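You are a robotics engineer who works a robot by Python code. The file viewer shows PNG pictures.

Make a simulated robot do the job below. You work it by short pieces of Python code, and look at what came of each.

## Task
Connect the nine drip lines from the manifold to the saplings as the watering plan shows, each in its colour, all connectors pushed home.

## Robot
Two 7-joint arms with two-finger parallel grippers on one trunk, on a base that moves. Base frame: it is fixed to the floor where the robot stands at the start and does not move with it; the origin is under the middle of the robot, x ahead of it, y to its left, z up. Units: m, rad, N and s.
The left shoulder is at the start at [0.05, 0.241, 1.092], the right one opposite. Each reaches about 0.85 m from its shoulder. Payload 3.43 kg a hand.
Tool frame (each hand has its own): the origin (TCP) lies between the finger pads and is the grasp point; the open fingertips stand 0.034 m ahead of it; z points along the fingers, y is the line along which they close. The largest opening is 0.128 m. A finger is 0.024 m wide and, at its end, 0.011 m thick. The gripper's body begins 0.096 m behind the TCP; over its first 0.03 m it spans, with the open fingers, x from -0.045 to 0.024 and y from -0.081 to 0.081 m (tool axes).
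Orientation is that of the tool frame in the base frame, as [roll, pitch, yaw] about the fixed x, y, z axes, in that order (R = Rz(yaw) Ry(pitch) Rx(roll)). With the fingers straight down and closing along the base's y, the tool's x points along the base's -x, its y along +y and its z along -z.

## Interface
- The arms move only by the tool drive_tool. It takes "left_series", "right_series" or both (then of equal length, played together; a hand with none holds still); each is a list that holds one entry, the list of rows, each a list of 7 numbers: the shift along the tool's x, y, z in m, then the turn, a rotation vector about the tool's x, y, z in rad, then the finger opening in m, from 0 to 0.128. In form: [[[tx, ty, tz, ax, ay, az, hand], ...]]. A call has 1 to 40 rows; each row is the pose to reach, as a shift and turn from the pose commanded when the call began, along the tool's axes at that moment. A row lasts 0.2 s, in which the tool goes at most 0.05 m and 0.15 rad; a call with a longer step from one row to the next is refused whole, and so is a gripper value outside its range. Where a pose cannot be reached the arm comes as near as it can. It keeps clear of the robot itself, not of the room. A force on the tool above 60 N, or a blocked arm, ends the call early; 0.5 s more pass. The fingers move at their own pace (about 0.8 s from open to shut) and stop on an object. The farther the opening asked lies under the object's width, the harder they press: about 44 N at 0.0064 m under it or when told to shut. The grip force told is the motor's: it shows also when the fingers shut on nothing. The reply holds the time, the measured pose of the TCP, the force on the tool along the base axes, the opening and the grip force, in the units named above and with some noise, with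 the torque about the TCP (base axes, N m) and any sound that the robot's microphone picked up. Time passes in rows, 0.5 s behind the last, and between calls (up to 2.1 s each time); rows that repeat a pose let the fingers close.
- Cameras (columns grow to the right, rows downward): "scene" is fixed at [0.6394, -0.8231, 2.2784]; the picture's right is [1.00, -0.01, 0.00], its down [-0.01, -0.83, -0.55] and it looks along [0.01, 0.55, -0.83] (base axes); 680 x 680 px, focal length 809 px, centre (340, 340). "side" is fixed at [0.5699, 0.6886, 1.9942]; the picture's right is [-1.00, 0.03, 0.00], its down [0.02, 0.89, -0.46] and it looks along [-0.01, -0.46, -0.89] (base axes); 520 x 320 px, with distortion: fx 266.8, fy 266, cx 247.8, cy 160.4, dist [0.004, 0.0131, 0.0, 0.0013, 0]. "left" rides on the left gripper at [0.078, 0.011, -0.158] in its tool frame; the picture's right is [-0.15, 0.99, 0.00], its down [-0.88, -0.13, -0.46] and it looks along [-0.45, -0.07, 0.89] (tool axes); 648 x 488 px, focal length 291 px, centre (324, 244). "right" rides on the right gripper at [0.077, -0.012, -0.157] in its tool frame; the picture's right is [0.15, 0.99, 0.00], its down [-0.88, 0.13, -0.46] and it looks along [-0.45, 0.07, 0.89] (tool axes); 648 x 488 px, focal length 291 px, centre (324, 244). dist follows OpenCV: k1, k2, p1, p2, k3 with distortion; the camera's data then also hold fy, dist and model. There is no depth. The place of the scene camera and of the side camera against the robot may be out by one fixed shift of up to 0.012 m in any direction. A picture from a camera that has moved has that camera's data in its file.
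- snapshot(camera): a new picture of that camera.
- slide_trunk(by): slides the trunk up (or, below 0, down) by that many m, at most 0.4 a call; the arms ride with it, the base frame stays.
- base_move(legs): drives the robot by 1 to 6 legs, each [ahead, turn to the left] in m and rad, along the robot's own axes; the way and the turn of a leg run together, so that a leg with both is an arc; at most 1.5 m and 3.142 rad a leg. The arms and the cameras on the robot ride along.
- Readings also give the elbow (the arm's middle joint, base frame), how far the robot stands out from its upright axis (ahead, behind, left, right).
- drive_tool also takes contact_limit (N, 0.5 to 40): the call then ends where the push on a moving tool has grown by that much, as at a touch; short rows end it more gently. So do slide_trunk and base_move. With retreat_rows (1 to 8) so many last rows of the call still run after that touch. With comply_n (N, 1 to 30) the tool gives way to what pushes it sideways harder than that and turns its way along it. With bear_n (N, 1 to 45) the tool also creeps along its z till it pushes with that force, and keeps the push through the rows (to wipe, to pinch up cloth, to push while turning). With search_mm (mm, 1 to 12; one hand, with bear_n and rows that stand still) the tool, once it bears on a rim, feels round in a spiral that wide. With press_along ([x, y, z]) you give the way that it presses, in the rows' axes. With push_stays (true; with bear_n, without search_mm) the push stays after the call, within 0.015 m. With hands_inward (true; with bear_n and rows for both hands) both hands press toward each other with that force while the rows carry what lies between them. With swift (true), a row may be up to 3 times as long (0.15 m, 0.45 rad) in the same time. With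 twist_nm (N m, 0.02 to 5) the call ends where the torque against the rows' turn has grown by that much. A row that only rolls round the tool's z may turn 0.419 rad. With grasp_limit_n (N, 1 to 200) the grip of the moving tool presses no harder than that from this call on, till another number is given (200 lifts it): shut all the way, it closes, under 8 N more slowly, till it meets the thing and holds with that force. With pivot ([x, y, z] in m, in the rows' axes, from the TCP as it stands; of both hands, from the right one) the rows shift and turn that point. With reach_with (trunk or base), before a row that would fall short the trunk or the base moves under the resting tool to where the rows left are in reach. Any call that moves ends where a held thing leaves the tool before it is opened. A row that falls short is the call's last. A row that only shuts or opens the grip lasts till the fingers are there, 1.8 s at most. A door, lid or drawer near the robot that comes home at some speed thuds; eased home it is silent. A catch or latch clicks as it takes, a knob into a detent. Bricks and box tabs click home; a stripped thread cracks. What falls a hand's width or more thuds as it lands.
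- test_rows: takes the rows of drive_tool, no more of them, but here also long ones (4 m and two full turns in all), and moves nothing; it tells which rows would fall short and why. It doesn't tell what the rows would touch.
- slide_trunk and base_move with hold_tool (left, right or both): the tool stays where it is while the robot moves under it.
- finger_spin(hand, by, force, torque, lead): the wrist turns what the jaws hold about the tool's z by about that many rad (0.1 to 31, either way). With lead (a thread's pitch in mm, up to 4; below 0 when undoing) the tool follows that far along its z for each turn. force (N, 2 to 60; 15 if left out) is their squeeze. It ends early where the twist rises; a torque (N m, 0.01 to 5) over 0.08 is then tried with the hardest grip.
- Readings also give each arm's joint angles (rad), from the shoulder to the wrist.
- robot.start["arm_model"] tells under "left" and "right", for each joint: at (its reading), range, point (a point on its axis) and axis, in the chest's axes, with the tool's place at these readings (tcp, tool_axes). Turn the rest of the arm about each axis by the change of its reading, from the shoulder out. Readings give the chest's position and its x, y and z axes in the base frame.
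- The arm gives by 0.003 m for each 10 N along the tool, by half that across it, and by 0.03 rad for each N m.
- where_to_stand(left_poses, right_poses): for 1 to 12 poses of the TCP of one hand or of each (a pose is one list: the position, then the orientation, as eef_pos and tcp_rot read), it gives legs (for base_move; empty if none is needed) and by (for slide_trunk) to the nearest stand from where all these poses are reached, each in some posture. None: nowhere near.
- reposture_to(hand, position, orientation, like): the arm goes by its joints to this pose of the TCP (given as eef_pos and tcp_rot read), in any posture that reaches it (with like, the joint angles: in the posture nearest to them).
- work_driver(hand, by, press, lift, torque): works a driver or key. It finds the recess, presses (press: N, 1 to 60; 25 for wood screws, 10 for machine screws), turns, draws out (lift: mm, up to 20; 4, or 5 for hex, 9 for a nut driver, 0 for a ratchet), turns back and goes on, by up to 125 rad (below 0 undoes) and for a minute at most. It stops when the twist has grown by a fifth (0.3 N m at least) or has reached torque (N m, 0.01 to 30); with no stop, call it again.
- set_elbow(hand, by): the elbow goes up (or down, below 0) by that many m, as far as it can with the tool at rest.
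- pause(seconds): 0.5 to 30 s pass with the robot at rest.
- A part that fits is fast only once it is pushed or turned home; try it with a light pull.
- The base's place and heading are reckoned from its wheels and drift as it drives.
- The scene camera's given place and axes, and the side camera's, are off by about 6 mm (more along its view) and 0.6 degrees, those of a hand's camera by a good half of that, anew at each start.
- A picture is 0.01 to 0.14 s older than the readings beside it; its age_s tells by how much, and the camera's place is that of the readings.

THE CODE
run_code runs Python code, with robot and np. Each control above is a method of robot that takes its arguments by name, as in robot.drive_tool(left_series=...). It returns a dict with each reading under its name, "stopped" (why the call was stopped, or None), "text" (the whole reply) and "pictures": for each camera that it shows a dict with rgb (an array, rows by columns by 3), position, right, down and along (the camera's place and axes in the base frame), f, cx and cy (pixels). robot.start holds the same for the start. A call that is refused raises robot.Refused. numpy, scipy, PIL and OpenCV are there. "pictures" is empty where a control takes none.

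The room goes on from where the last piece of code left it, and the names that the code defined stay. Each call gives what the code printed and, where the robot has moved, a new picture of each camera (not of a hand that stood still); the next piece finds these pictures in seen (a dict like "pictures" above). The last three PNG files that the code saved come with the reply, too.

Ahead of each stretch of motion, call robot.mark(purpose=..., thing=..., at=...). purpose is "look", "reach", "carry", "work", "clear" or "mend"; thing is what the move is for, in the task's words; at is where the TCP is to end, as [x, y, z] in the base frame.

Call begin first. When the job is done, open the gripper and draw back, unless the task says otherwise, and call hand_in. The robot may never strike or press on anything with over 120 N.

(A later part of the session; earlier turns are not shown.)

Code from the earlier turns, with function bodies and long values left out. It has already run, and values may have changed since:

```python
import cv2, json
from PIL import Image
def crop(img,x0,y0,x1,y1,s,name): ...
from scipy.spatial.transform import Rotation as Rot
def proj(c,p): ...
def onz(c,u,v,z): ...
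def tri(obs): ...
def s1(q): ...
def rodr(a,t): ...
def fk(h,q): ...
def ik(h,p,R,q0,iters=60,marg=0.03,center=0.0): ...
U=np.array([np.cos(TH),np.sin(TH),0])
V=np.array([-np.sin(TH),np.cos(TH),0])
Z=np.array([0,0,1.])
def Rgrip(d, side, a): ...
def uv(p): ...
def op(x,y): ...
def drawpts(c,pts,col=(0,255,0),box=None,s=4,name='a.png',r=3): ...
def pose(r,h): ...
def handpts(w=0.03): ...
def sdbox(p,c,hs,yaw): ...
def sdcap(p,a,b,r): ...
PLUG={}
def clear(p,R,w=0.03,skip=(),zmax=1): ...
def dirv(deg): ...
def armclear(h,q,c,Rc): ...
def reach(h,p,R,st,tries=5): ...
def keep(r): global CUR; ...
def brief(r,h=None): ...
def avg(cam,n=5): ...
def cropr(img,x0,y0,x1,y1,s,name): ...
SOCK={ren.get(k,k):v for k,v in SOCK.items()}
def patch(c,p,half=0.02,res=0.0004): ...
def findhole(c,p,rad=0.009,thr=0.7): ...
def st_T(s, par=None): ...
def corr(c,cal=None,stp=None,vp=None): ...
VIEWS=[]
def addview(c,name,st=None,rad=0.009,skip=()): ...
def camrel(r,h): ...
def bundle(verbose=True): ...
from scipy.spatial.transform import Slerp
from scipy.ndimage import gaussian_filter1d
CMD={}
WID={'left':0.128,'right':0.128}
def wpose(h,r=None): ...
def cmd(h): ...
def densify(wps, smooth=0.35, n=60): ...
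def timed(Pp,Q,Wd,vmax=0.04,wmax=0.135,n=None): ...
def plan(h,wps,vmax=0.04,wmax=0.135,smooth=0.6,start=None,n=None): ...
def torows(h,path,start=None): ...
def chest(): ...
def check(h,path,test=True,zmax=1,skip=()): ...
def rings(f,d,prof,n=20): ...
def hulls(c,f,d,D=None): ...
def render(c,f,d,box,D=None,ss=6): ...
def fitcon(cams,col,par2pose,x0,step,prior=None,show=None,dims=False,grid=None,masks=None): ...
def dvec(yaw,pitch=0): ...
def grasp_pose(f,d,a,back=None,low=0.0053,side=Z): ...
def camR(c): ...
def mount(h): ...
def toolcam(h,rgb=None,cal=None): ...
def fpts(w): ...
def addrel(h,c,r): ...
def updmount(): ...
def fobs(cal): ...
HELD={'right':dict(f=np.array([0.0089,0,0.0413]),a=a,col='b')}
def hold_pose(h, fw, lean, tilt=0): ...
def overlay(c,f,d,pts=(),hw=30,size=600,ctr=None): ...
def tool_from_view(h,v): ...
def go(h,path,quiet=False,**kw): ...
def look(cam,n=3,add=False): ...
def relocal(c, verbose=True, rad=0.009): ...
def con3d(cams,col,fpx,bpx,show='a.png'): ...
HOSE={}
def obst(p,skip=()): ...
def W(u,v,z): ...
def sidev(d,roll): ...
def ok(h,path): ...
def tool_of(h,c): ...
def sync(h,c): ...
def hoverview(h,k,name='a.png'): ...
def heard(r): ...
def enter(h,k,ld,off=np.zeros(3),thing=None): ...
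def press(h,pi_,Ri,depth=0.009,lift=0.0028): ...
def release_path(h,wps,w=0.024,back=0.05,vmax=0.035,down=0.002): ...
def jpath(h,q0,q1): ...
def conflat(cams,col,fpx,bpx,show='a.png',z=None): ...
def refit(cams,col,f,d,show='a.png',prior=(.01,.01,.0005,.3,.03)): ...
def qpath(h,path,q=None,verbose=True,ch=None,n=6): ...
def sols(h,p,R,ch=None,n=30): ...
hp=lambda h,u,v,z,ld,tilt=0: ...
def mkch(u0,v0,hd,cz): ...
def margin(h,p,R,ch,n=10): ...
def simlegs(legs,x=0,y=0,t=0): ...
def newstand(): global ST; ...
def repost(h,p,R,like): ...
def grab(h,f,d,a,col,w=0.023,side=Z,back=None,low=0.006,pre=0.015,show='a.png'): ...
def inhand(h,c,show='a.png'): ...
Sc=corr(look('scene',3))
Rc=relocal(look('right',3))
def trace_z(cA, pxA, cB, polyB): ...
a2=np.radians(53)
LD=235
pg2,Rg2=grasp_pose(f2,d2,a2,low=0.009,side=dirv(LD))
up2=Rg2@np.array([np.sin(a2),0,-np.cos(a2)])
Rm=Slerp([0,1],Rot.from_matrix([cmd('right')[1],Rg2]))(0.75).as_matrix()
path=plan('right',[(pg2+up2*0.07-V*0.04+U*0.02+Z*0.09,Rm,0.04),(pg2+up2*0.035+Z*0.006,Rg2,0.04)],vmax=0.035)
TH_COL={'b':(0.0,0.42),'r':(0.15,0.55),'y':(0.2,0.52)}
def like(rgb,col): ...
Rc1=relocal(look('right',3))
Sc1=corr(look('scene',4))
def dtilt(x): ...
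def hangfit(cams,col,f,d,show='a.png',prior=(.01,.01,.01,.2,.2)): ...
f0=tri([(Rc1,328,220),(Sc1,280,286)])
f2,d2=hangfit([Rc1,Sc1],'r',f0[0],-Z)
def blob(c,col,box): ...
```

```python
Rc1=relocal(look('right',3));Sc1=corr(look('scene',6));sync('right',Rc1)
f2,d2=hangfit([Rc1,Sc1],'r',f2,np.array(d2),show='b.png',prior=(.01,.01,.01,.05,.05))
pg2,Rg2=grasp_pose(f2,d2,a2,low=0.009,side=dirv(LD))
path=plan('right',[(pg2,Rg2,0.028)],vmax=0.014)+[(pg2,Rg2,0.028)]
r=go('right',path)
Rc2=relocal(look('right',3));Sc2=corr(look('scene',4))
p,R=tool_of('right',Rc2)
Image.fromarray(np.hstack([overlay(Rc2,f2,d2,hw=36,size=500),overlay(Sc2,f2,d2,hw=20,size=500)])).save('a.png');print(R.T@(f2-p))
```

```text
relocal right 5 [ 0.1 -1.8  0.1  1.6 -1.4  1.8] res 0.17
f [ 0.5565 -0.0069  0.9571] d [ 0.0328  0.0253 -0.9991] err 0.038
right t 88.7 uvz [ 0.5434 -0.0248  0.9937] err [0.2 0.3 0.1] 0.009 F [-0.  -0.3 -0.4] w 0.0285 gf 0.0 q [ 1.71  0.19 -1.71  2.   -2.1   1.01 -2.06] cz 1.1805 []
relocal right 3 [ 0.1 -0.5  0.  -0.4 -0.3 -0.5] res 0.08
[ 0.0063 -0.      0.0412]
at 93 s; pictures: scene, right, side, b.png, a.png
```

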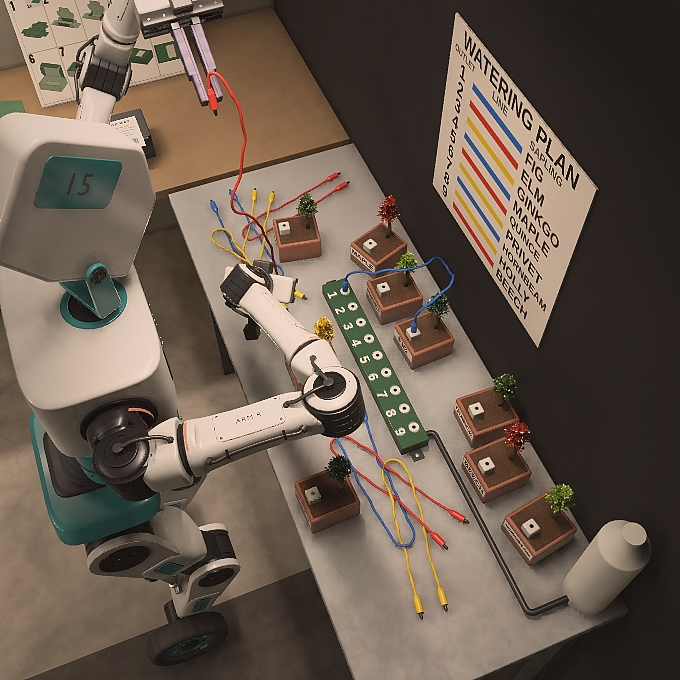

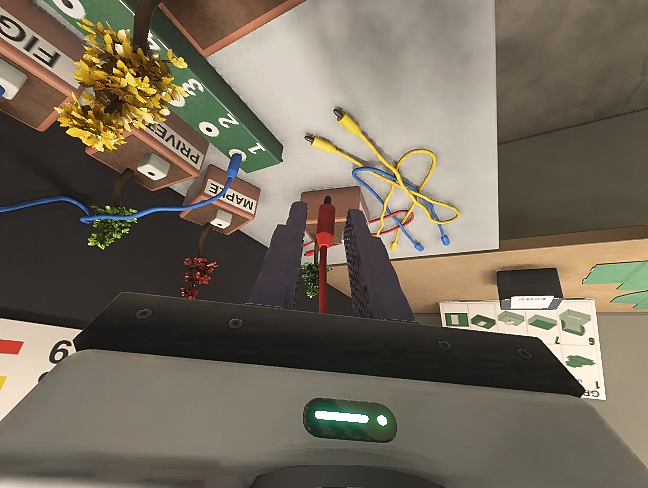

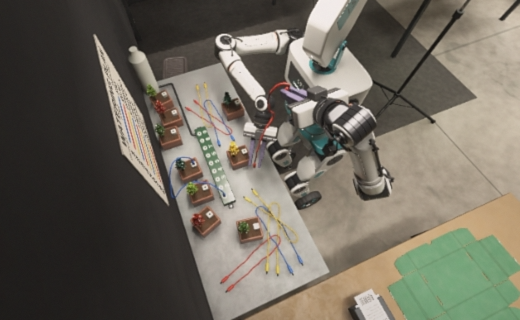

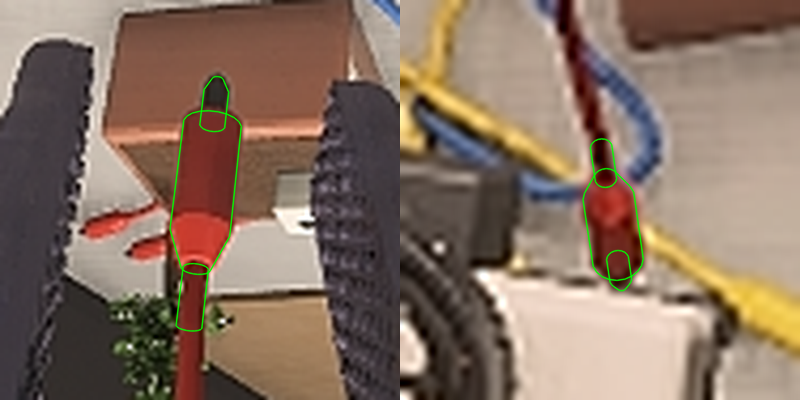

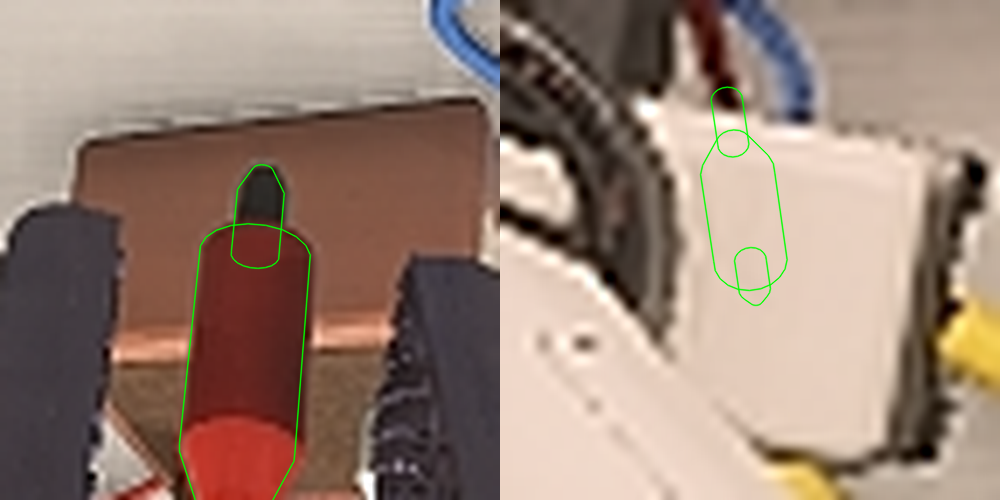

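```python
r=go('right',[(pg2,Rg2,0)]*2)
Rc3=relocal(look('right',3));ft=R.T@(f2-p);dt=R.T@d2
HELD['right']=dict(f=ft*[1,0,1],a=np.arctan2(dt[2],dt[0]),col='r');inhand('right',Rc3,'a.png');sync('right',Rc3)
def plan2(wl,wr,vmax=0.03,smooth=0.6):
    # same number of waypoints for both hands; they are reached together
    A=[(*cmd('left'),WID['left'])]+wl;B=[(*cmd('right'),WID['right'])]+wr
    L=[max(max(np.linalg.norm(X[i+1][0]-X[i][0])/0.05,Rot.from_matrix(X[i+1][1]@X[i][1].T).magnitude()/0.15) for X in(A,B)) for i in range(len(A)-1)]
    t=np.r_[0,np.cumsum(L)];s=np.linspace(0,t[-1],int(t[-1]*20)+2);out=[]
    for X in(A,B):
        Pp=np.stack([np.interp(s,t,[w[0][i] for w in X]) for i in range(3)],1);q=Slerp(t,Rot.from_matrix([w[1] for w in X]))(s).as_quat()
        for i in range(1,len(q)):
            if q[i]@q[i-1]<0:q[i]*=-1
        Y=np.hstack([Pp,q]);k=min(len(Y)-1,int(smooth*80));Ye=np.vstack([2*Y[0]-Y[k:0:-1],Y,2*Y[-1]-Y[-2:-k-2:-1]]);Y2=gaussian_filter1d(Ye,smooth*20,axis=0)[k:k+len(Y)];Y2[0]=Y[0];Y2[-1]=Y[-1]
        out.append((Y2[:,:3],Rot.from_quat(Y2[:,3:]),np.interp(s,t,[w[2] for w in X])))
    c=np.max([np.maximum(np.linalg.norm(np.diff(Pp,axis=0),axis=1)/vmax,(Q[1:]*Q[:-1].inv()).magnitude()/0.135) for Pp,Q,_ in out],0)+1e-9
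    s=np.r_[0,np.cumsum(c)];N=max(2,int(np.ceil(s[-1]+1.4)));sp=np.ones(N)
    if N>=4:sp[0]=.45;sp[-1]=.35;sp[-2]=.8
    g=np.minimum(np.cumsum(sp)/sp.sum()*s[-1],s[-1]);res=[]
    for Pp,Q,Wd in out:
        P2=np.stack([np.interp(g,s,Pp[:,i]) for i in range(3)],1);res.append(list(zip(P2,Slerp(s,Q)(g).as_matrix(),np.interp(g,s,Wd))))
    return res
def handgap(pl,pr):
    H=handpts(0.03);g=[]
    for (p1,R1,_),(p2,R2,_) in zip(pl,pr):
        A=p1+H[:,:3]@R1.T;B=p2+H[:,:3]@R2.T;g.append((np.linalg.norm(A[:,None]-B[None],axis=2)-H[:,3][:,None]-H[:,3][None]).min())
    print('hand gap',np.round(min(g),3),'tcp dist',np.round([np.linalg.norm(a_[0]-b_[0]) for a_,b_ in zip(pl,pr)][::2],2))
def go2(pl,pr,**kw):
    ser=dict(left_series=[torows('left',pl)],right_series=[torows('right',pr)])
    t=robot.test_rows(**ser)['text'].strip()
    if not t.startswith('every row is in reach'):print(t);return None
    r=keep(robot.drive_tool(**ser,**kw))
    std=('time_s','left_','right_','trunk travel','robot x','stands out','chest','left joints allow','right joints allow')
    for h,path in(('left',pl),('right',pr)):
        WID[h]=path[-1][2];p,R=wpose(h)
        if r['stopped']:CMD.pop(h,None)
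        else:CMD[h]=(path[-1][0].copy(),path[-1][1].copy())
        print(h,'t',r['time_s'],'uvz',uv(p),'err',(uv(p-path[-1][0])*1000).round(1),'F',uv(np.array(r[h+'_contact_force'])).round(1),'w',r[h+'_gripper_width'],'q',np.round(r[h+'_joint angles'],2))
    print([l[:150] for l in r['text'].split('\n') if not l.startswith(std)]);return r
CMD.pop('left',None)
wl=[hp('left',0.53,0.03,1.40,92,-15),hp('left',0.63,0.0,1.30,95,-5),hp('left',0.72,-0.07,1.17,100,0)]
wr=[hp('right',0.56,-0.04,1.07,225,0),hp('right',0.64,-0.25,1.15,205,5),hp('right',0.75,-0.40,1.17,185,5)]
pl,pr=plan2(wl,wr);handgap(pl,pr);check('left',pl,test=False);check('right',pr,test=False)
robot.mark(purpose='carry',thing='red drip line to outlet 5 and the quince',at=hold_pose('left',SOCK['m5'],92)[0].tolist())
if r['right_gripper_width']>0.009: r=go2(pl,pr)
```

```text
right t 96.1 uvz [ 0.5434 -0.0245  0.9938] err [0.2 0.6 0.2] 0.002 F [0.3 0.3 0.9] w 0.0113 gf 44.2 q [ 1.71  0.18 -1.71  2.   -2.09  1.02 -2.07] cz 1.1805 []
relocal right 3 [ 0.5 -1.2 -0.4 -2.1 -0.2 -2.2] res 0.09
hand gap 0.175 tcp dist [0.45 0.39 0.34 0.31 0.31 0.31 0.32 0.33 0.34 0.36]
19 rows; least clearance 0.135 wall at row 18; last 0.135 wall
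my ik err 0.0000 armclear 0.178 q [ 1.8   0.54 -1.23  1.11  2.01 -1.58 -0.69]
19 rows; least clearance 0.072 tree_ginkgo at row 0; last 0.163 wall
my ik err 0.0000 armclear 0.089 q [ 2.09  0.79 -1.59  1.55 -1.57  1.49 -2.45]
left t 102.5 uvz [ 0.7168 -0.0488  1.2106] err [ 1.  -2.5  3.5] F [-0.4  0.5 -0.2] w 0.0114 q [ 1.85  0.55 -1.31  1.1   2.08 -1.54 -0.71]
right t 102.5 uvz [ 0.7302 -0.4041  1.2044] err [-3.1 -2.6 -3.7] F [-0.3 -0.1 -0.5] w 0.0113 q [ 2.04  0.8  -1.5   1.57 -1.61  1.54 -2.43]
[]
at 103 s; pictures: scene, right, left, side, a.png
```

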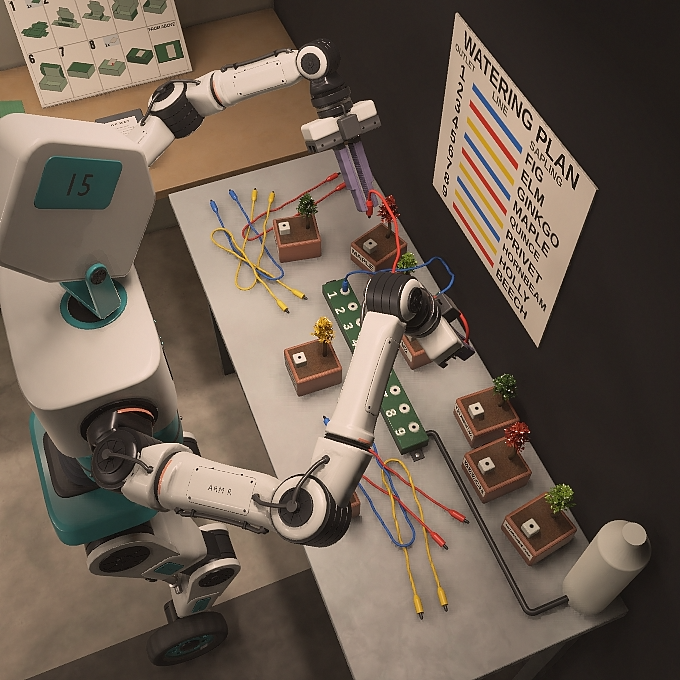

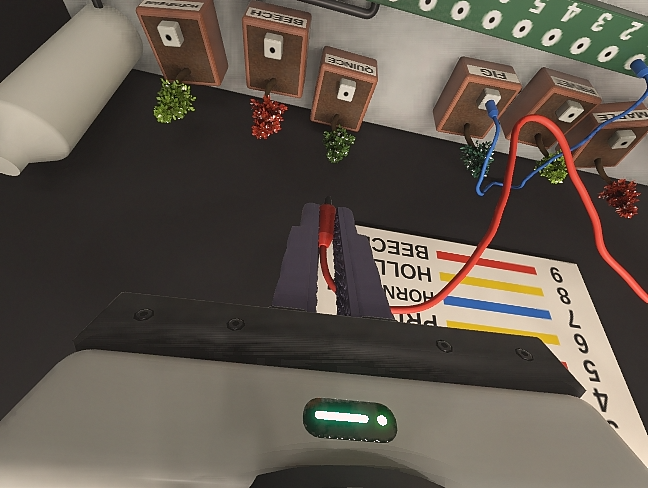

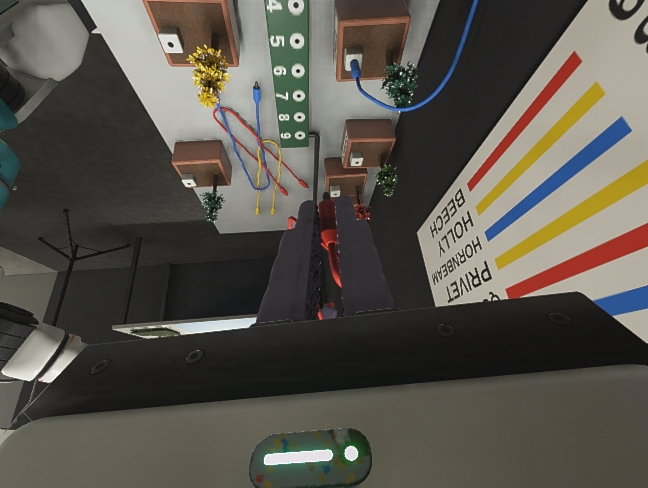

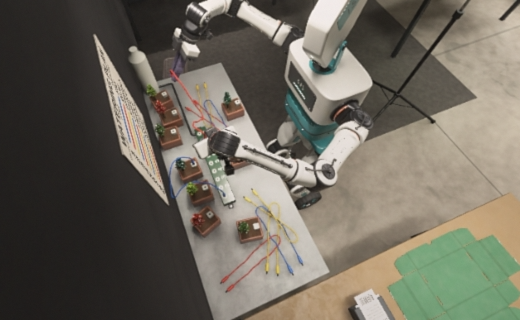

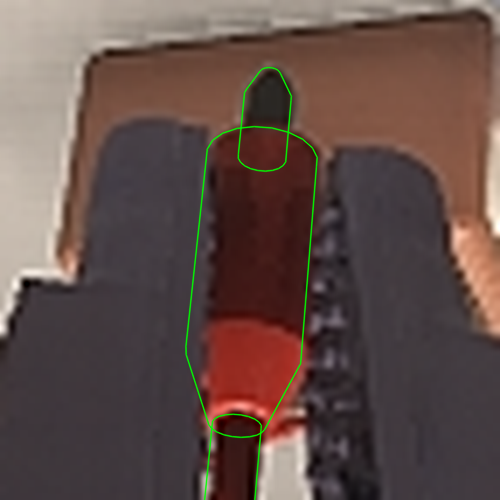

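```python
Lc=relocal(look('left',2,add=True));sync('left',Lc)
HOSE['bl']=[W(0.713,0.024,0.865),W(0.72,0.015,0.90),W(0.77,-0.01,0.95),W(0.84,-0.04,1.0),W(0.9,-0.08,1.05),W(0.87,-0.15,1.02),W(0.805,-0.17,0.96),W(0.795,-0.165,0.91)]
a1=drawpts(corr(dict(look('scene',1))),HOSE['bl'],box=(320,220,480,380),s=3,name=None);a2_=drawpts(Lc,HOSE['bl'],box=(330,0,490,160),s=3,name=None)
Image.fromarray(np.hstack([a1,a2_])).save('b.png')
for ld in(85,90,95,100):
    ph,Rh=hold_pose('left',SOCK['m5'],ld);print(ld,clear(ph,Rh,0.024,zmax=-0.01),clear(ph,Rh,0.024,zmax=-0.01,skip=('bl','plug_m1')))
```

```text
left 9 {'m5': (-0.8, 1.4), 'm6': (-0.8, 1.2), 'm7': (-0.8, 1.1), 'm8': (-0.8, 1.1), 'm9': (-0.8, 1.0), 'ginkgo': (-0.7, 1.5), 'quince': (-0.8, 1.0), 'beech': (-0.9, 0.9), 'holly': (-0.9, 0.9)}
relocal left 9 [ 0.1  0.6 -0.4  2.1 -0.3  1.9] res 0.12
85 (np.float64(0.0008100012722646981), 'bl') (np.float64(0.005983548400622877), 'tree_privet')
90 (np.float64(-0.00013202284167431085), 'bl') (np.float64(0.014450720929400144), 'tree_privet')
95 (np.float64(0.004294088425312002), 'bl') (np.float64(0.013630741909034332), 'tree_ginkgo')
100 (np.float64(0.004535289434116043), 'tree_ginkgo') (np.float64(0.004535289434116043), 'tree_ginkgo')
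at 103 s; pictures: b.png
```

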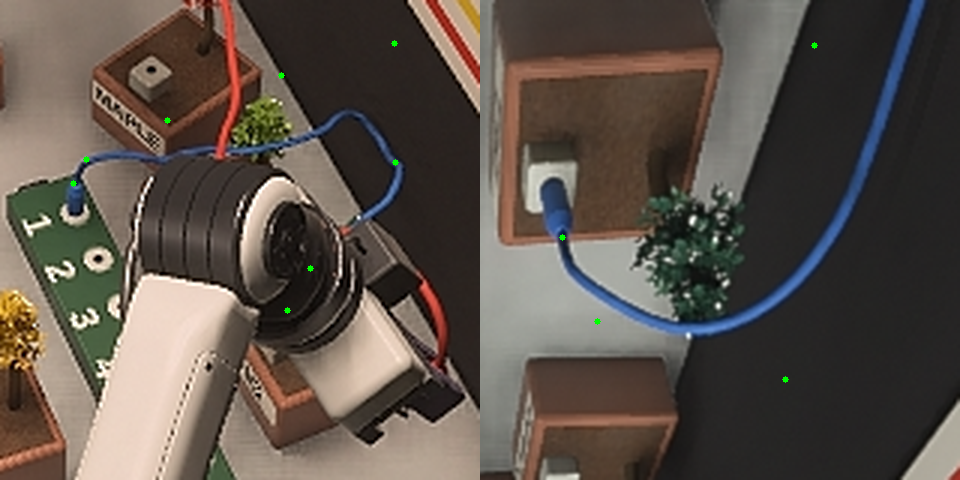

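```python
Sc=corr(look('scene',2));Rc=relocal(look('right',2,add=True));sync('right',Rc)
polyR=[(641,72),(648,82),(625,105),(590,130),(560,155),(535,178),(518,188),(500,184),(485,192),(480,186),(485,160),(497,135),(494,118)]
HOSE['bl']=[SOCK['m1']+Z*0.035]+[trace_z(Sc,px,Rc,polyR) for px in[(349,273),(373,273),(400,268),(427,264),(437,258),(453,279),(440,294)]]+[SOCK['fig']+Z*0.06,SOCK['fig']+Z*0.035]
print(np.array([uv(p) for p in HOSE['bl']]).round(3).tolist())
LDL=92
wl=[(*hold_pose('left',SOCK['m5']+Z*0.12+V*0.02,LDL),0),(*hold_pose('left',SOCK['m5']+Z*0.026,LDL),0)]
wr=[hp('right',0.77,-0.38,1.17,185,8),hp('right',0.78,-0.37,1.16,185,10)]
pl,pr=plan2(wl,wr,vmax=0.028);handgap(pl,pr);check('left',pl,test=False,zmax=-0.01);check('right',pr,test=False)
r=go2(pl,pr)
if r: Lc,Sc=hoverview('left','m5')
```

```text
right 11 {'m2': (0.0, 0.3), 'm3': (-0.1, 0.4), 'm4': (-0.1, 0.4), 'm5': (-0.2, 0.4), 'm6': (-0.3, 0.5), 'm7': (-0.3, 0.6), 'maple': (0.4, 0.2), 'privet': (0.1, 0.3), 'quince': (-0.3, 0.6), 'beech': (-0.4, 0.8), 'hornbeam': (-0.3, 0.9)}
relocal right 11 [-0.2  0.5 -0.7 -0.4  1.1 -1.4] res 0.12
[[0.714, 0.023, 0.865], [0.734, 0.045, 0.858], [0.764, -0.014, 0.913], [0.816, -0.036, 0.931], [0.862, -0.067, 0.959], [0.907, -0.031, 0.918], [0.905, -0.108, 0.937], [0.892, -0.088, 0.867], [0.794, -0.162, 0.94], [0.794, -0.162, 0.915]]
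hand gap 0.265 tcp dist [0.35 0.34 0.33 0.33 0.34 0.36 0.38]
14 rows; least clearance 0.020 tree_ginkgo at row 13; last 0.020 tree_ginkgo
my ik err 0.0000 armclear 0.107 q [ 1.21  0.42 -1.27  1.19  1.73 -1.15 -0.93]
14 rows; least clearance 0.132 wall at row 13; last 0.132 wall
my ik err 0.0000 armclear 0.208 q [ 2.06  0.6  -1.62  1.29 -1.52  1.52 -2.52]
left t 105.8 uvz [ 0.7103 -0.1358  0.8929] err [-3.5  0.8 -0.5] F [ 0.5  0.8 -0.6] w 0.0114 q [ 1.33  0.45 -1.49  1.21  1.92 -1.04 -0.96]
right t 105.8 uvz [ 0.7705 -0.3695  1.2007] err [3.9 1.6 1.2] F [0.2 0.7 0.2] w 0.0113 q [ 2.02  0.59 -1.54  1.28 -1.58  1.55 -2.52]
[]
left 2 {'ginkgo': (-0.4, 1.1), 'quince': (-2.5, -0.0)}
relocal left 2 [ 0.3  2.2  0.3 -0.1 -1.8  2.6] res 0.17
f-sock [-3.7667  0.8217 26.5284] dir [-0.0052 -0.0018 -1.    ]
at 106 s; pictures: scene, right, left, side, a.png
```

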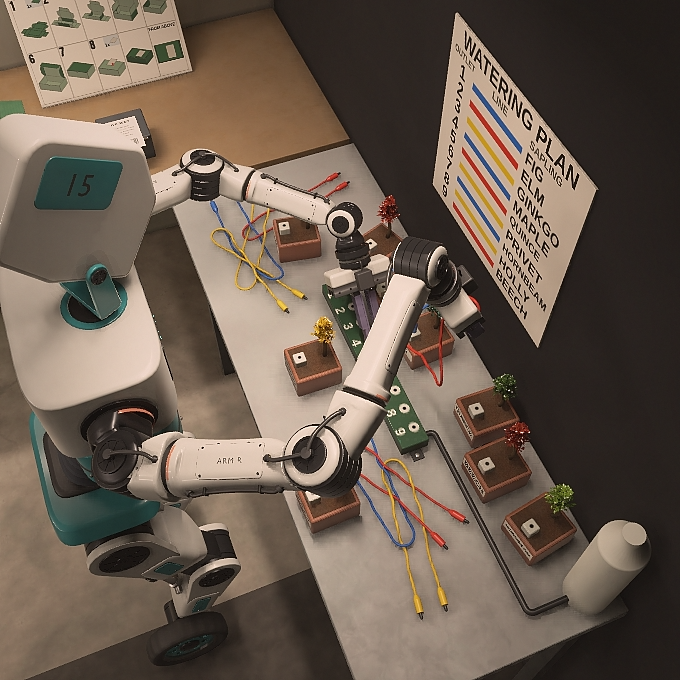

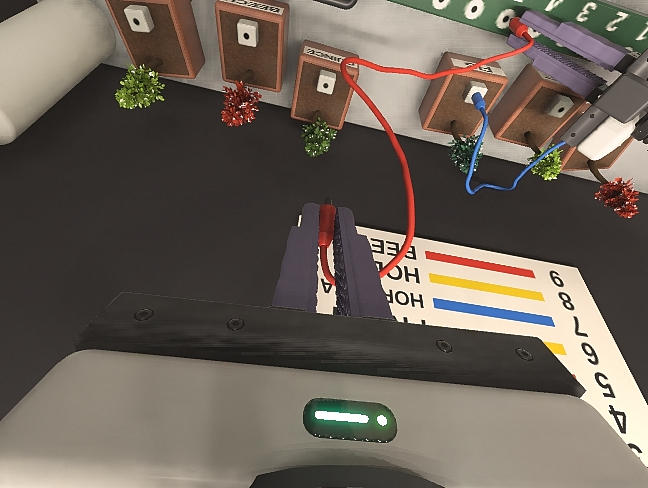

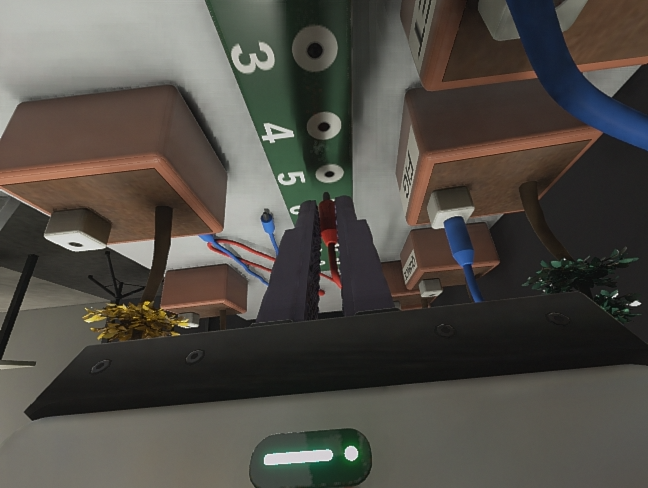

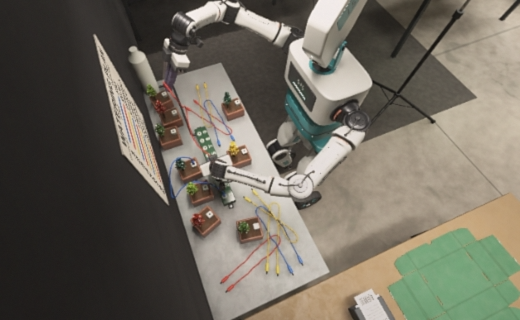

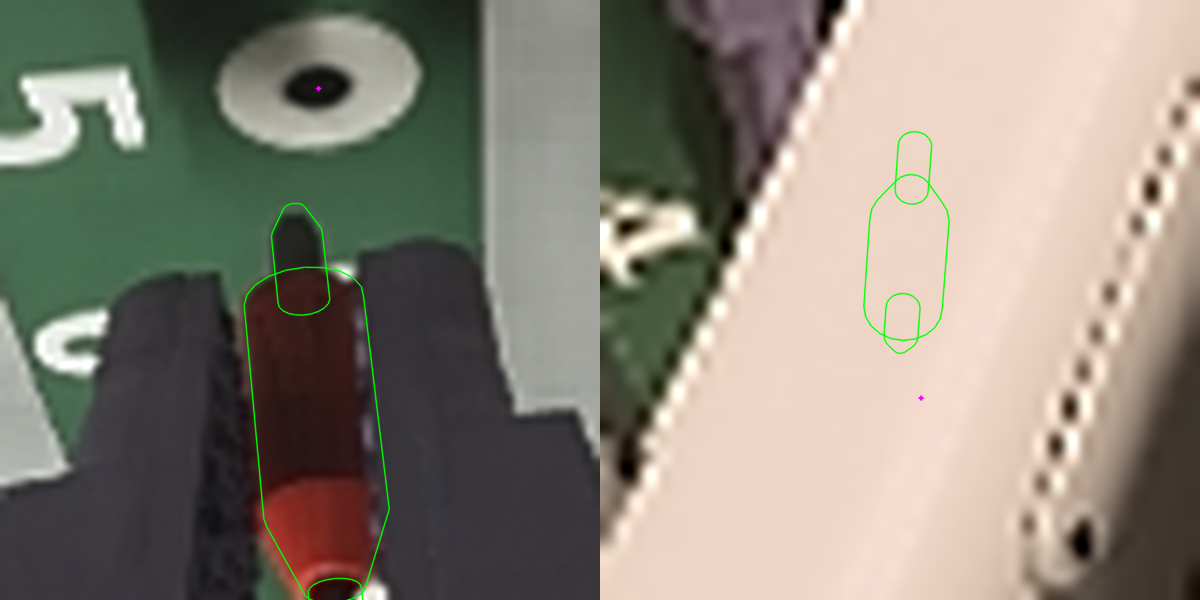

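```python
import inspect
def findhole(c,p,rad=0.009,thr=0.72):
    if (p-c['position'])@c['along']<0.05: return None
    u,v=proj(c,p)
    if not(6<u<c['rgb'].shape[1]-6 and 6<v<c['rgb'].shape[0]-6): return None
    res=0.0004;im,g=patch(c,p,rad+0.008,res);gr=im.astype(np.float32).min(2)
    t=np.arange(-20,21)*res;rr=np.hypot(*np.meshgrid(t,t))
    T=cv2.GaussianBlur((rr>0.0032).astype(np.float32),(0,0),2.0);mask=(rr<0.0075).astype(np.float32)
    m=cv2.matchTemplate(gr,T,cv2.TM_CCOEFF_NORMED,mask=mask);m[~np.isfinite(m)]=0
    i,j=np.unravel_index(m.argmax(),m.shape)
    if m[i,j]<thr or i in(0,m.shape[0]-1) or j in(0,m.shape[1]-1): return None
    sub=gr[i:i+41,j:j+41];ring=sub[(rr>0.005)&(rr<0.0075)];core=sub[rr<0.002].mean()
    if np.percentile(ring,5)<max(42,core*1.25): return None
    di=0.5*(m[i-1,j]-m[i+1,j])/(m[i-1,j]-2*m[i,j]+m[i+1,j]);dj=0.5*(m[i,j-1]-m[i,j+1])/(m[i,j-1]-2*m[i,j]+m[i,j+1])
    w=p+np.array([g[i+20]+di*res,g[j+20]+dj*res,0])
    return proj(c,w),m[i,j]
VIEWS.pop();v=look('left',3,add=True);bundle(False);Lc=relocal(v);Rc=relocal(look('right',3))
p,R=tool_of('left',Lc);H=HELD['left'];dt=np.array([np.cos(H['a']),0,np.sin(H['a'])]);fw=p+R@H['f'];dw=R@dt
print(uv(fw-SOCK['m5'])*1000)
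Image.fromarray(np.hstack([overlay(Lc,fw,dw,[SOCK['m5']],hw=42),overlay(Rc,fw,dw,[SOCK['m5']],hw=25)])).save('a.png')
```

```text
left 4 {'m3': (-3.6, 4.0), 'm5': (-2.5, 1.3), 'ginkgo': (-0.4, 1.1), 'quince': (-2.5, 0.0)}
relocal left 4 [ 0.3  0.8  0.5  0.2 -0.9  0.7] res 0.17
relocal right 6 [ 0.2 -0.5 -0.1 -0.1  0.1 -0.8] res 0.07
[-4.2016 -0.2846 26.4505]
at 106 s; pictures: a.png
```

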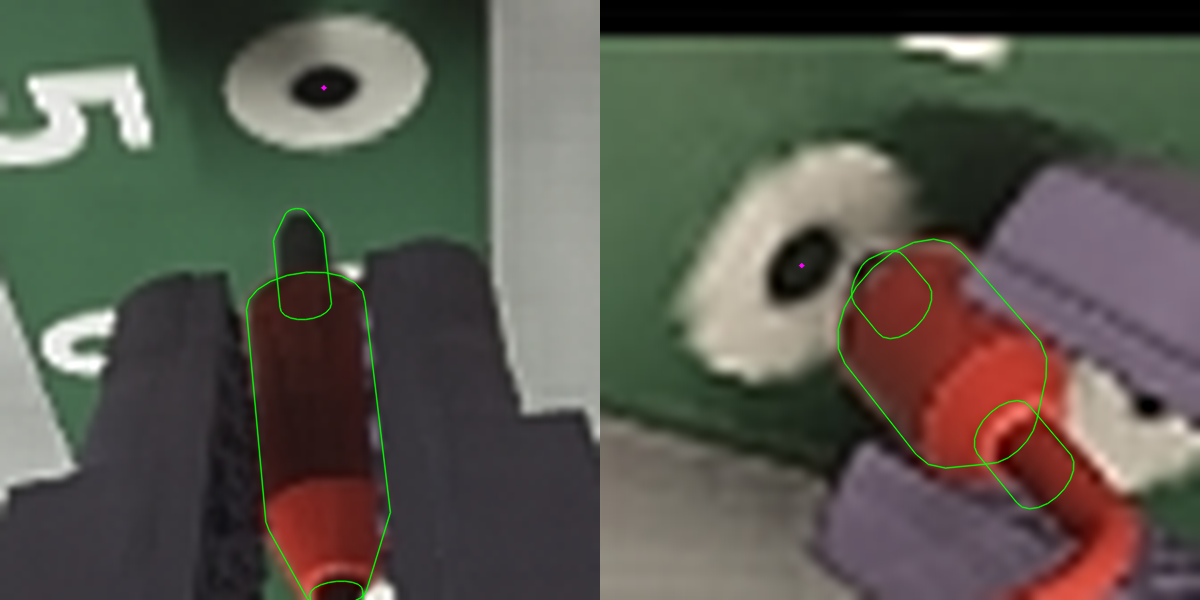

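```python
def sync(h,c):
    p,R=tool_of(h,c);p2,R2=wpose(h);k=0.9 if len(c.get('det',()))>=2 else 0.6;CMD[h]=(p*k+p2*(1-k),R)
def seat(h,k,show='a.png'):
    c=relocal(look(h,2),verbose=False);p,R=tool_of(h,c);H=HELD[h];fw=p+R@H['f'];print('f-sock',uv(fw-SOCK[k])*1000)
    Image.fromarray(overlay(c,fw,R@np.array([np.cos(H['a']),0,np.sin(H['a'])]),[SOCK[k]],hw=42,size=500)).save(show);return c
def insert(h,k,ld,thing,lift=0.003):
    r,pi_,Ri=enter(h,k,ld,thing=thing)
    if r['stopped'] or r[h+'_contact_force'][2]>4.5:
        print('NOT IN');seat(h,k);return False
    r=press(h,pi_,Ri,lift=lift)
    good=any('snap' in x for x in heard(r)) and r[h+'_contact_force'][2]<-1.0 and not r['stopped']
    if good: PLUG[k]=HELD[h]['col']
    else: seat(h,k)
    print('seated' if good else 'CHECK');return good
CMD['left']=tool_of('left',Lc)
insert('left','m5',LDL,'red drip line connector into outlet 5')
```

```text
left t 107.6 uvz [ 0.7142 -0.1351  0.8726] err [0.5 1.4 0.1] 0.008 F [-1.5  0.2  3.6] w 0.0114 gf 44.7 q [ 1.29  0.43 -1.49  1.17  1.91 -1.02 -1.  ] cz 1.1799 []
left t 110.1 uvz [ 0.7153 -0.1354  0.8666] err [ 1.7  1.1 -3.9] 0.007 F [-3.  -0.2  0. ] w 0.0114 gf 43.8 q [ 1.28  0.42 -1.48  1.15  1.9  -1.03 -1.01] cz 1.1798 ['heard: snap']
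f-sock [ 0.0038 -0.4918 -0.4228]
CHECK
at 110 s; pictures: scene, left, side, a.png
```

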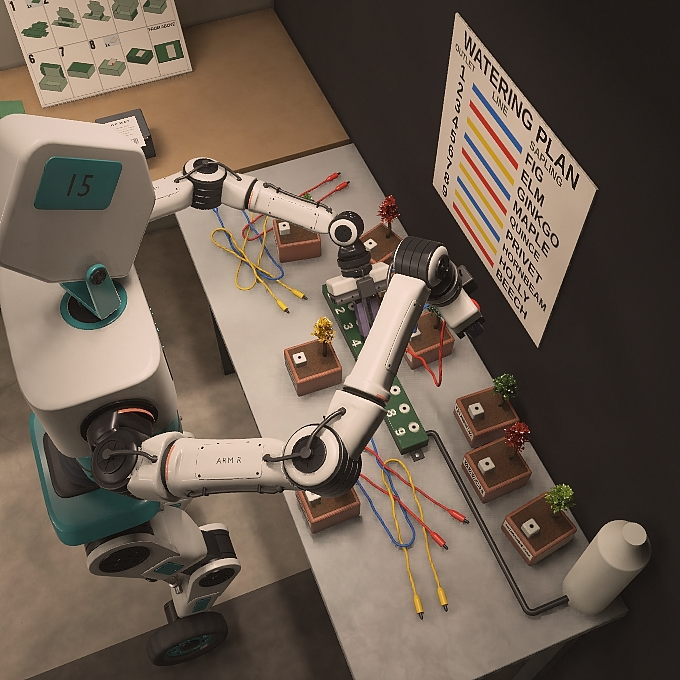

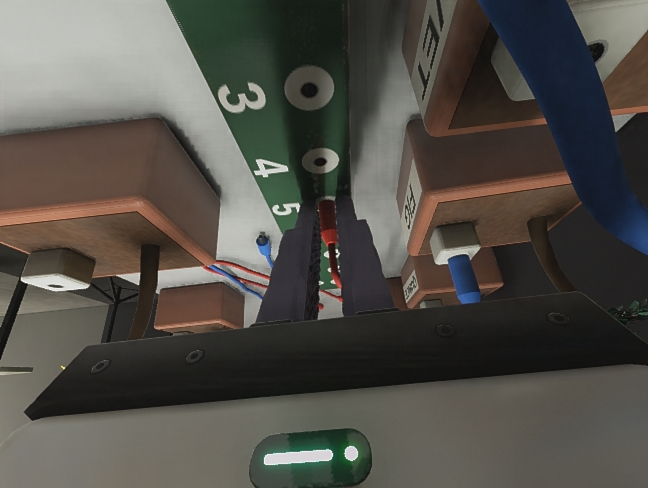

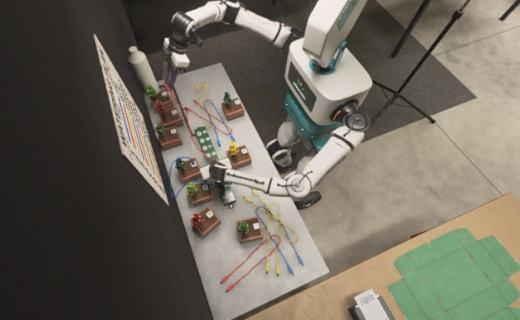

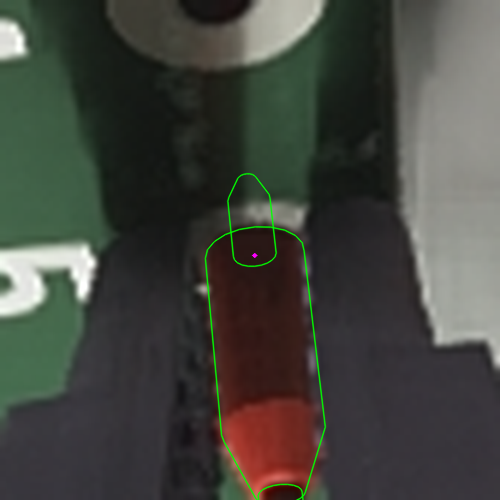

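```python
p,R=cmd('left')
r=go('left',[(p+Z*0.002,R,0),(p+Z*0.003,R,0),(p+Z*0.003,R,0)])
if r['left_contact_force'][2]<-2:
    PLUG['m5']='r'
    Rl=Rgrip(-Z,dirv(100),np.radians(70));pl_=W(0.60,0.08,1.08)
    path=release_path('left',[(p-R[:,2]*0.11+Z*0.04,R,0.03),(pl_,Rl,0.03)],back=0.04,down=0.003)
    robot.mark(purpose='clear',thing='red drip line connector in outlet 5',at=pl_.tolist())
    check('left',path[3:],test=False,skip=('plug_m5','bl'))
    if ok('left',path): r=go('left',path)
```

```text
left t 111.0 uvz [ 0.7153 -0.1368  0.8694] err [ 1.7 -0.3 -4.1] 0.007 F [-1.8  0.7 -6.3] w 0.0114 gf 44.4 q [ 1.29  0.42 -1.48  1.16  1.89 -1.03 -1.  ] cz 1.179 []
11 rows; least clearance 0.023 tree_privet at row 0; last 0.143 tree_elm
my ik err 0.0000 armclear 0.123 q [ 1.68  1.04 -1.32  1.78  1.91 -1.61 -0.6 ]
left t 114.3 uvz [0.5998 0.0801 1.0778] err [-0.2  0.1 -2.2] 0.004 F [0.9 0.2 0.2] w 0.0294 gf 0.1 q [ 1.72  1.06 -1.4   1.78  1.92 -1.57 -0.62] cz 1.185 []
at 115 s; pictures: scene, left, side
```

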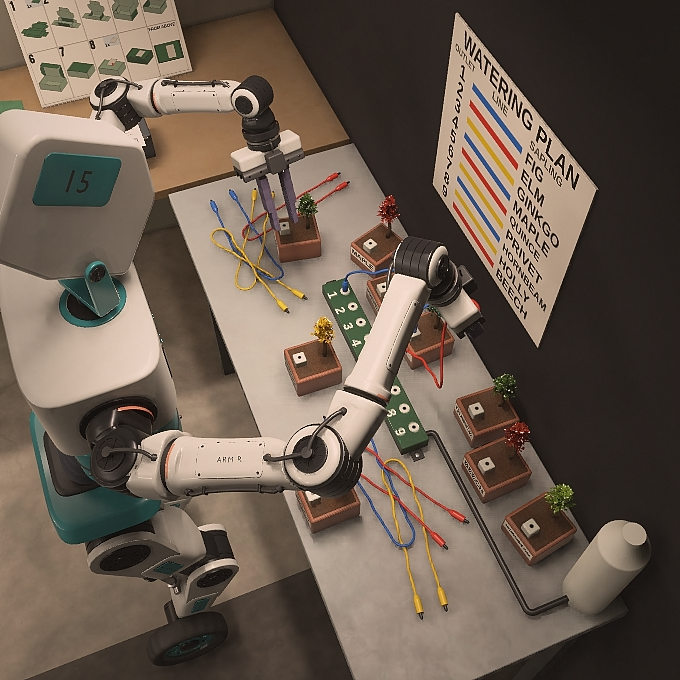

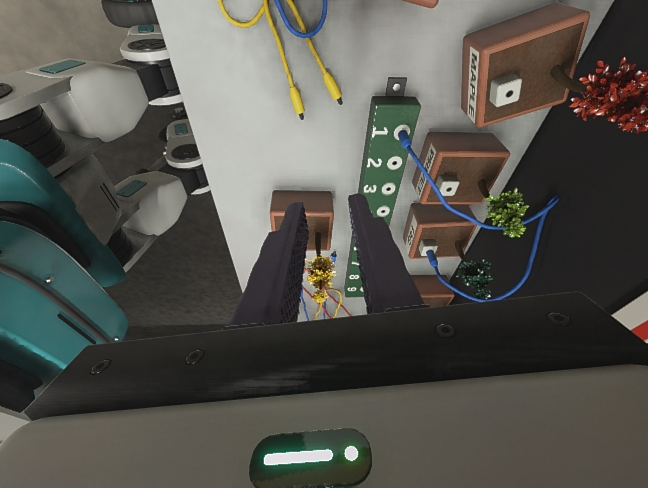

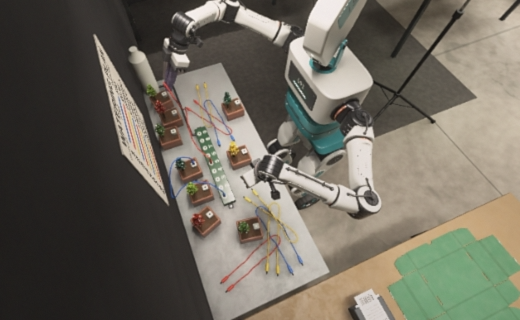

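```python
Rc=relocal(look('right',2));sync('right',Rc);HOSE.pop('bl')
LDR=178
wps=[hp('right',0.80,-0.25,1.17,185,-5),hp('right',0.862,-0.25,1.10,182,-8),hp('right',0.85,-0.31,1.0,180,-3),(*hold_pose('right',SOCK['quince']+Z*0.055+V*0.01,LDR),0),(*hold_pose('right',SOCK['quince']+Z*0.026,LDR),0)]
path=plan('right',wps,vmax=0.026,smooth=0.45);check('right',path,test=False)
robot.mark(purpose='carry',thing='red drip line to the quince',at=hold_pose('right',SOCK['quince'],LDR)[0].tolist())
if ok('right',path):
    r=go('right',path);Rc,Sc=hoverview('right','quince')
```

```text
relocal right 9 [ 0.6 -0.4 -0.5 -0.2 -1.1  0.6] res 0.12
18 rows; least clearance 0.022 tree_quince at row 15; last 0.023 tree_quince
my ik err 0.0000 armclear 0.110 q [ 1.62  0.67 -1.82  1.52 -2.12  1.   -2.02]
right t 122.8 uvz [ 0.8102 -0.3748  0.9429] err [-1.3 -0.1 -0.2] 0.01 F [-0.2  1.1 -0.5] w 0.0113 gf 44.5 q [ 1.6   0.67 -1.8   1.53 -2.14  1.   -2.01] cz 1.1878 []
right 2 {'quince': (3.1, 0.7), 'beech': (3.5, 0.6)}
relocal right 2 [ 0.8 -1.7 -0.2 -1.7 -0.4 -1.4] res 0.11
f-sock [-0.7474  0.653  26.0226] dir [ 0.0067  0.0004 -1.    ]
at 123 s; pictures: scene, right, side, a.png
```

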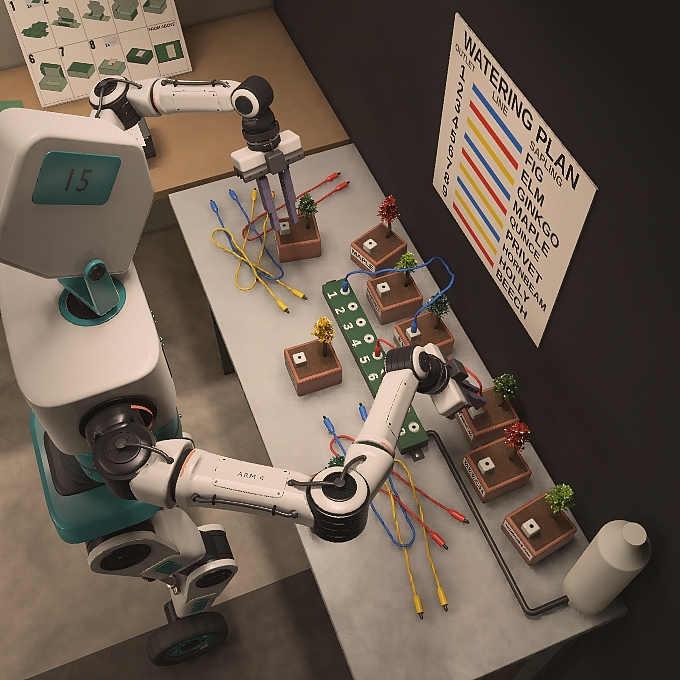

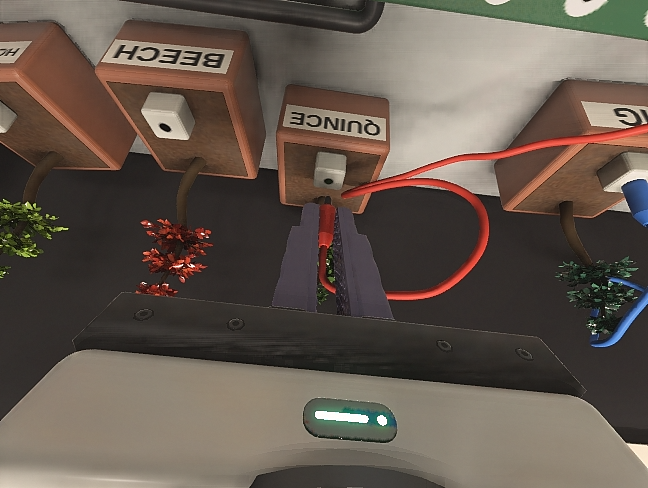

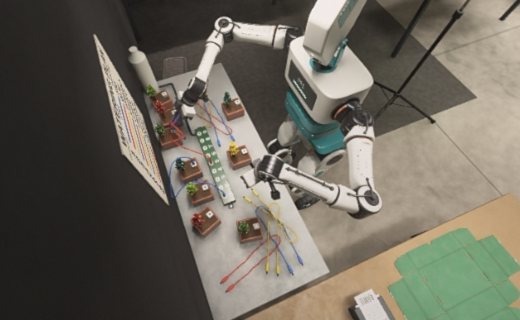

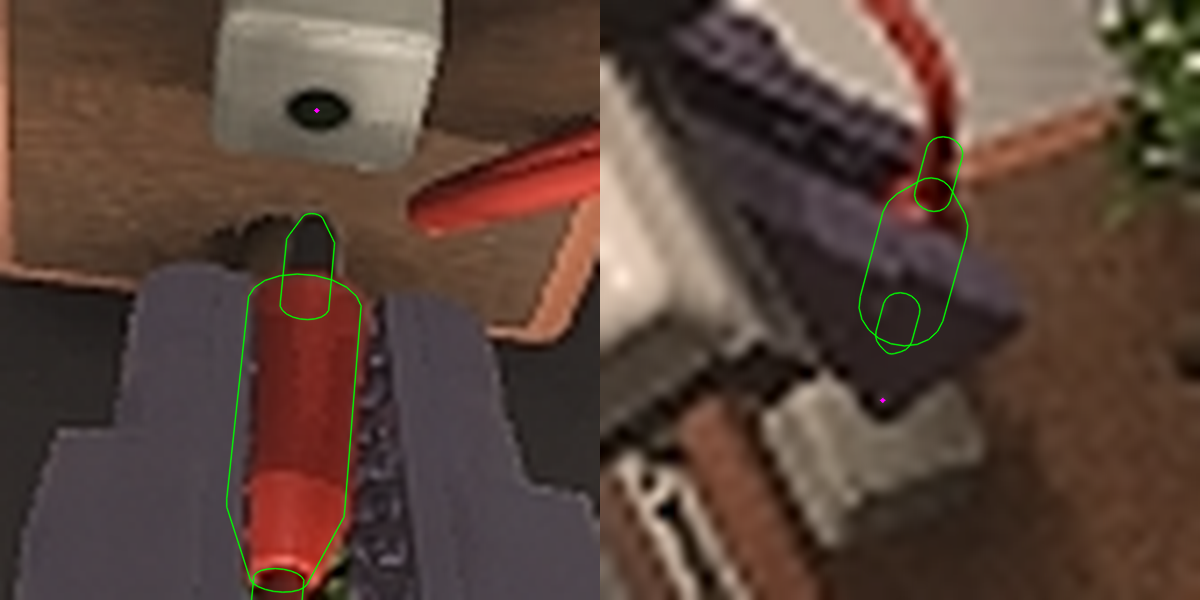

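```python
Dc=look('side',6);Dc['name']='side'
drawpts(Dc,[SOCK['quince'],SOCK['fig'],SOCK['m9'],SOCK['maple'],SOCK['hornbeam']],box=(145,95,225,185),s=10,name='a.png');
for z in(0.86,0.88,0.9,0.92):print(z,uv(onz(Rc,342,194,z)-SOCK['quince']),proj(Dc,onz(Rc,342,194,z)),proj(Sc,onz(Rc,342,194,z)))
crop(Sc['rgb'],430,340,530,440,8,'b.png')
```

```text
0.86 [ 0.044   0.0164 -0.0205] [168.5183 140.505 ] [490.6946 399.0136]
0.88 [ 0.0159  0.0136 -0.0005] [172.8482 136.0707] [480.2524 399.7545]
0.9 [-0.0122  0.0107  0.0195] [177.2549 131.5575] [469.4927 400.5179]
0.92 [-0.0403  0.0079  0.0395] [181.7405 126.963 ] [458.4009 401.3048]
at 123 s; pictures: a.png, b.png
```

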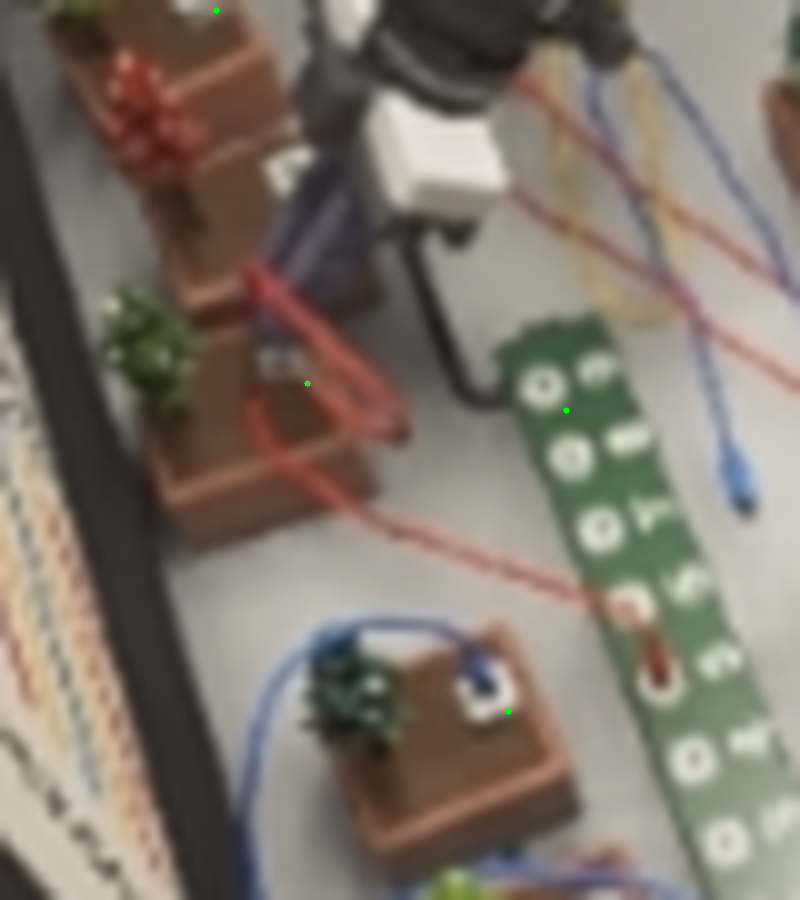

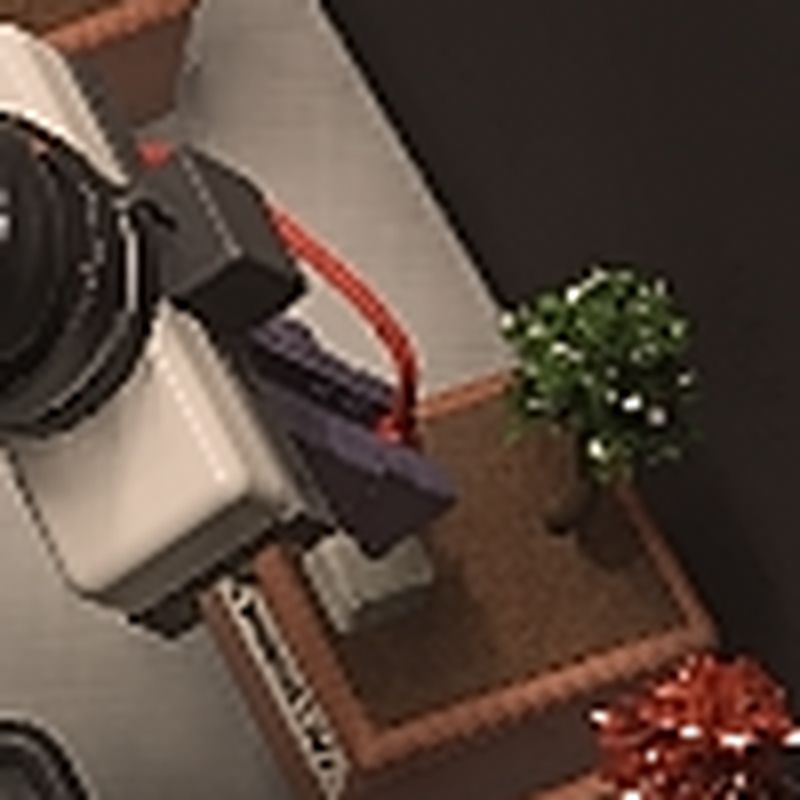

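```python
HELD['right']['f']=HELD['right']['f']+np.array([0,0.0003,0])
insert('right','quince',LDR,'red drip line connector into the quince',lift=0.0035)
```

```text
right t 124.6 uvz [ 0.8119 -0.3753  0.9237] err [ 0.4 -0.4  1.6] 0.001 F [0.8 0.8 2.1] w 0.0113 gf 43.7 q [ 1.57  0.66 -1.81  1.5  -2.16  0.98 -2.  ] cz 1.1878 []
right t 127.5 uvz [ 0.813  -0.3764  0.9188] err [ 1.5 -1.4 -1.8] 0.013 F [-0.3 -0.3 -5.6] w 0.0113 gf 44.8 q [ 1.56  0.65 -1.81  1.49 -2.16  0.98 -2.01] cz 1.1882 ['heard: snap']
seated
at 127 s; pictures: scene, right, side
```

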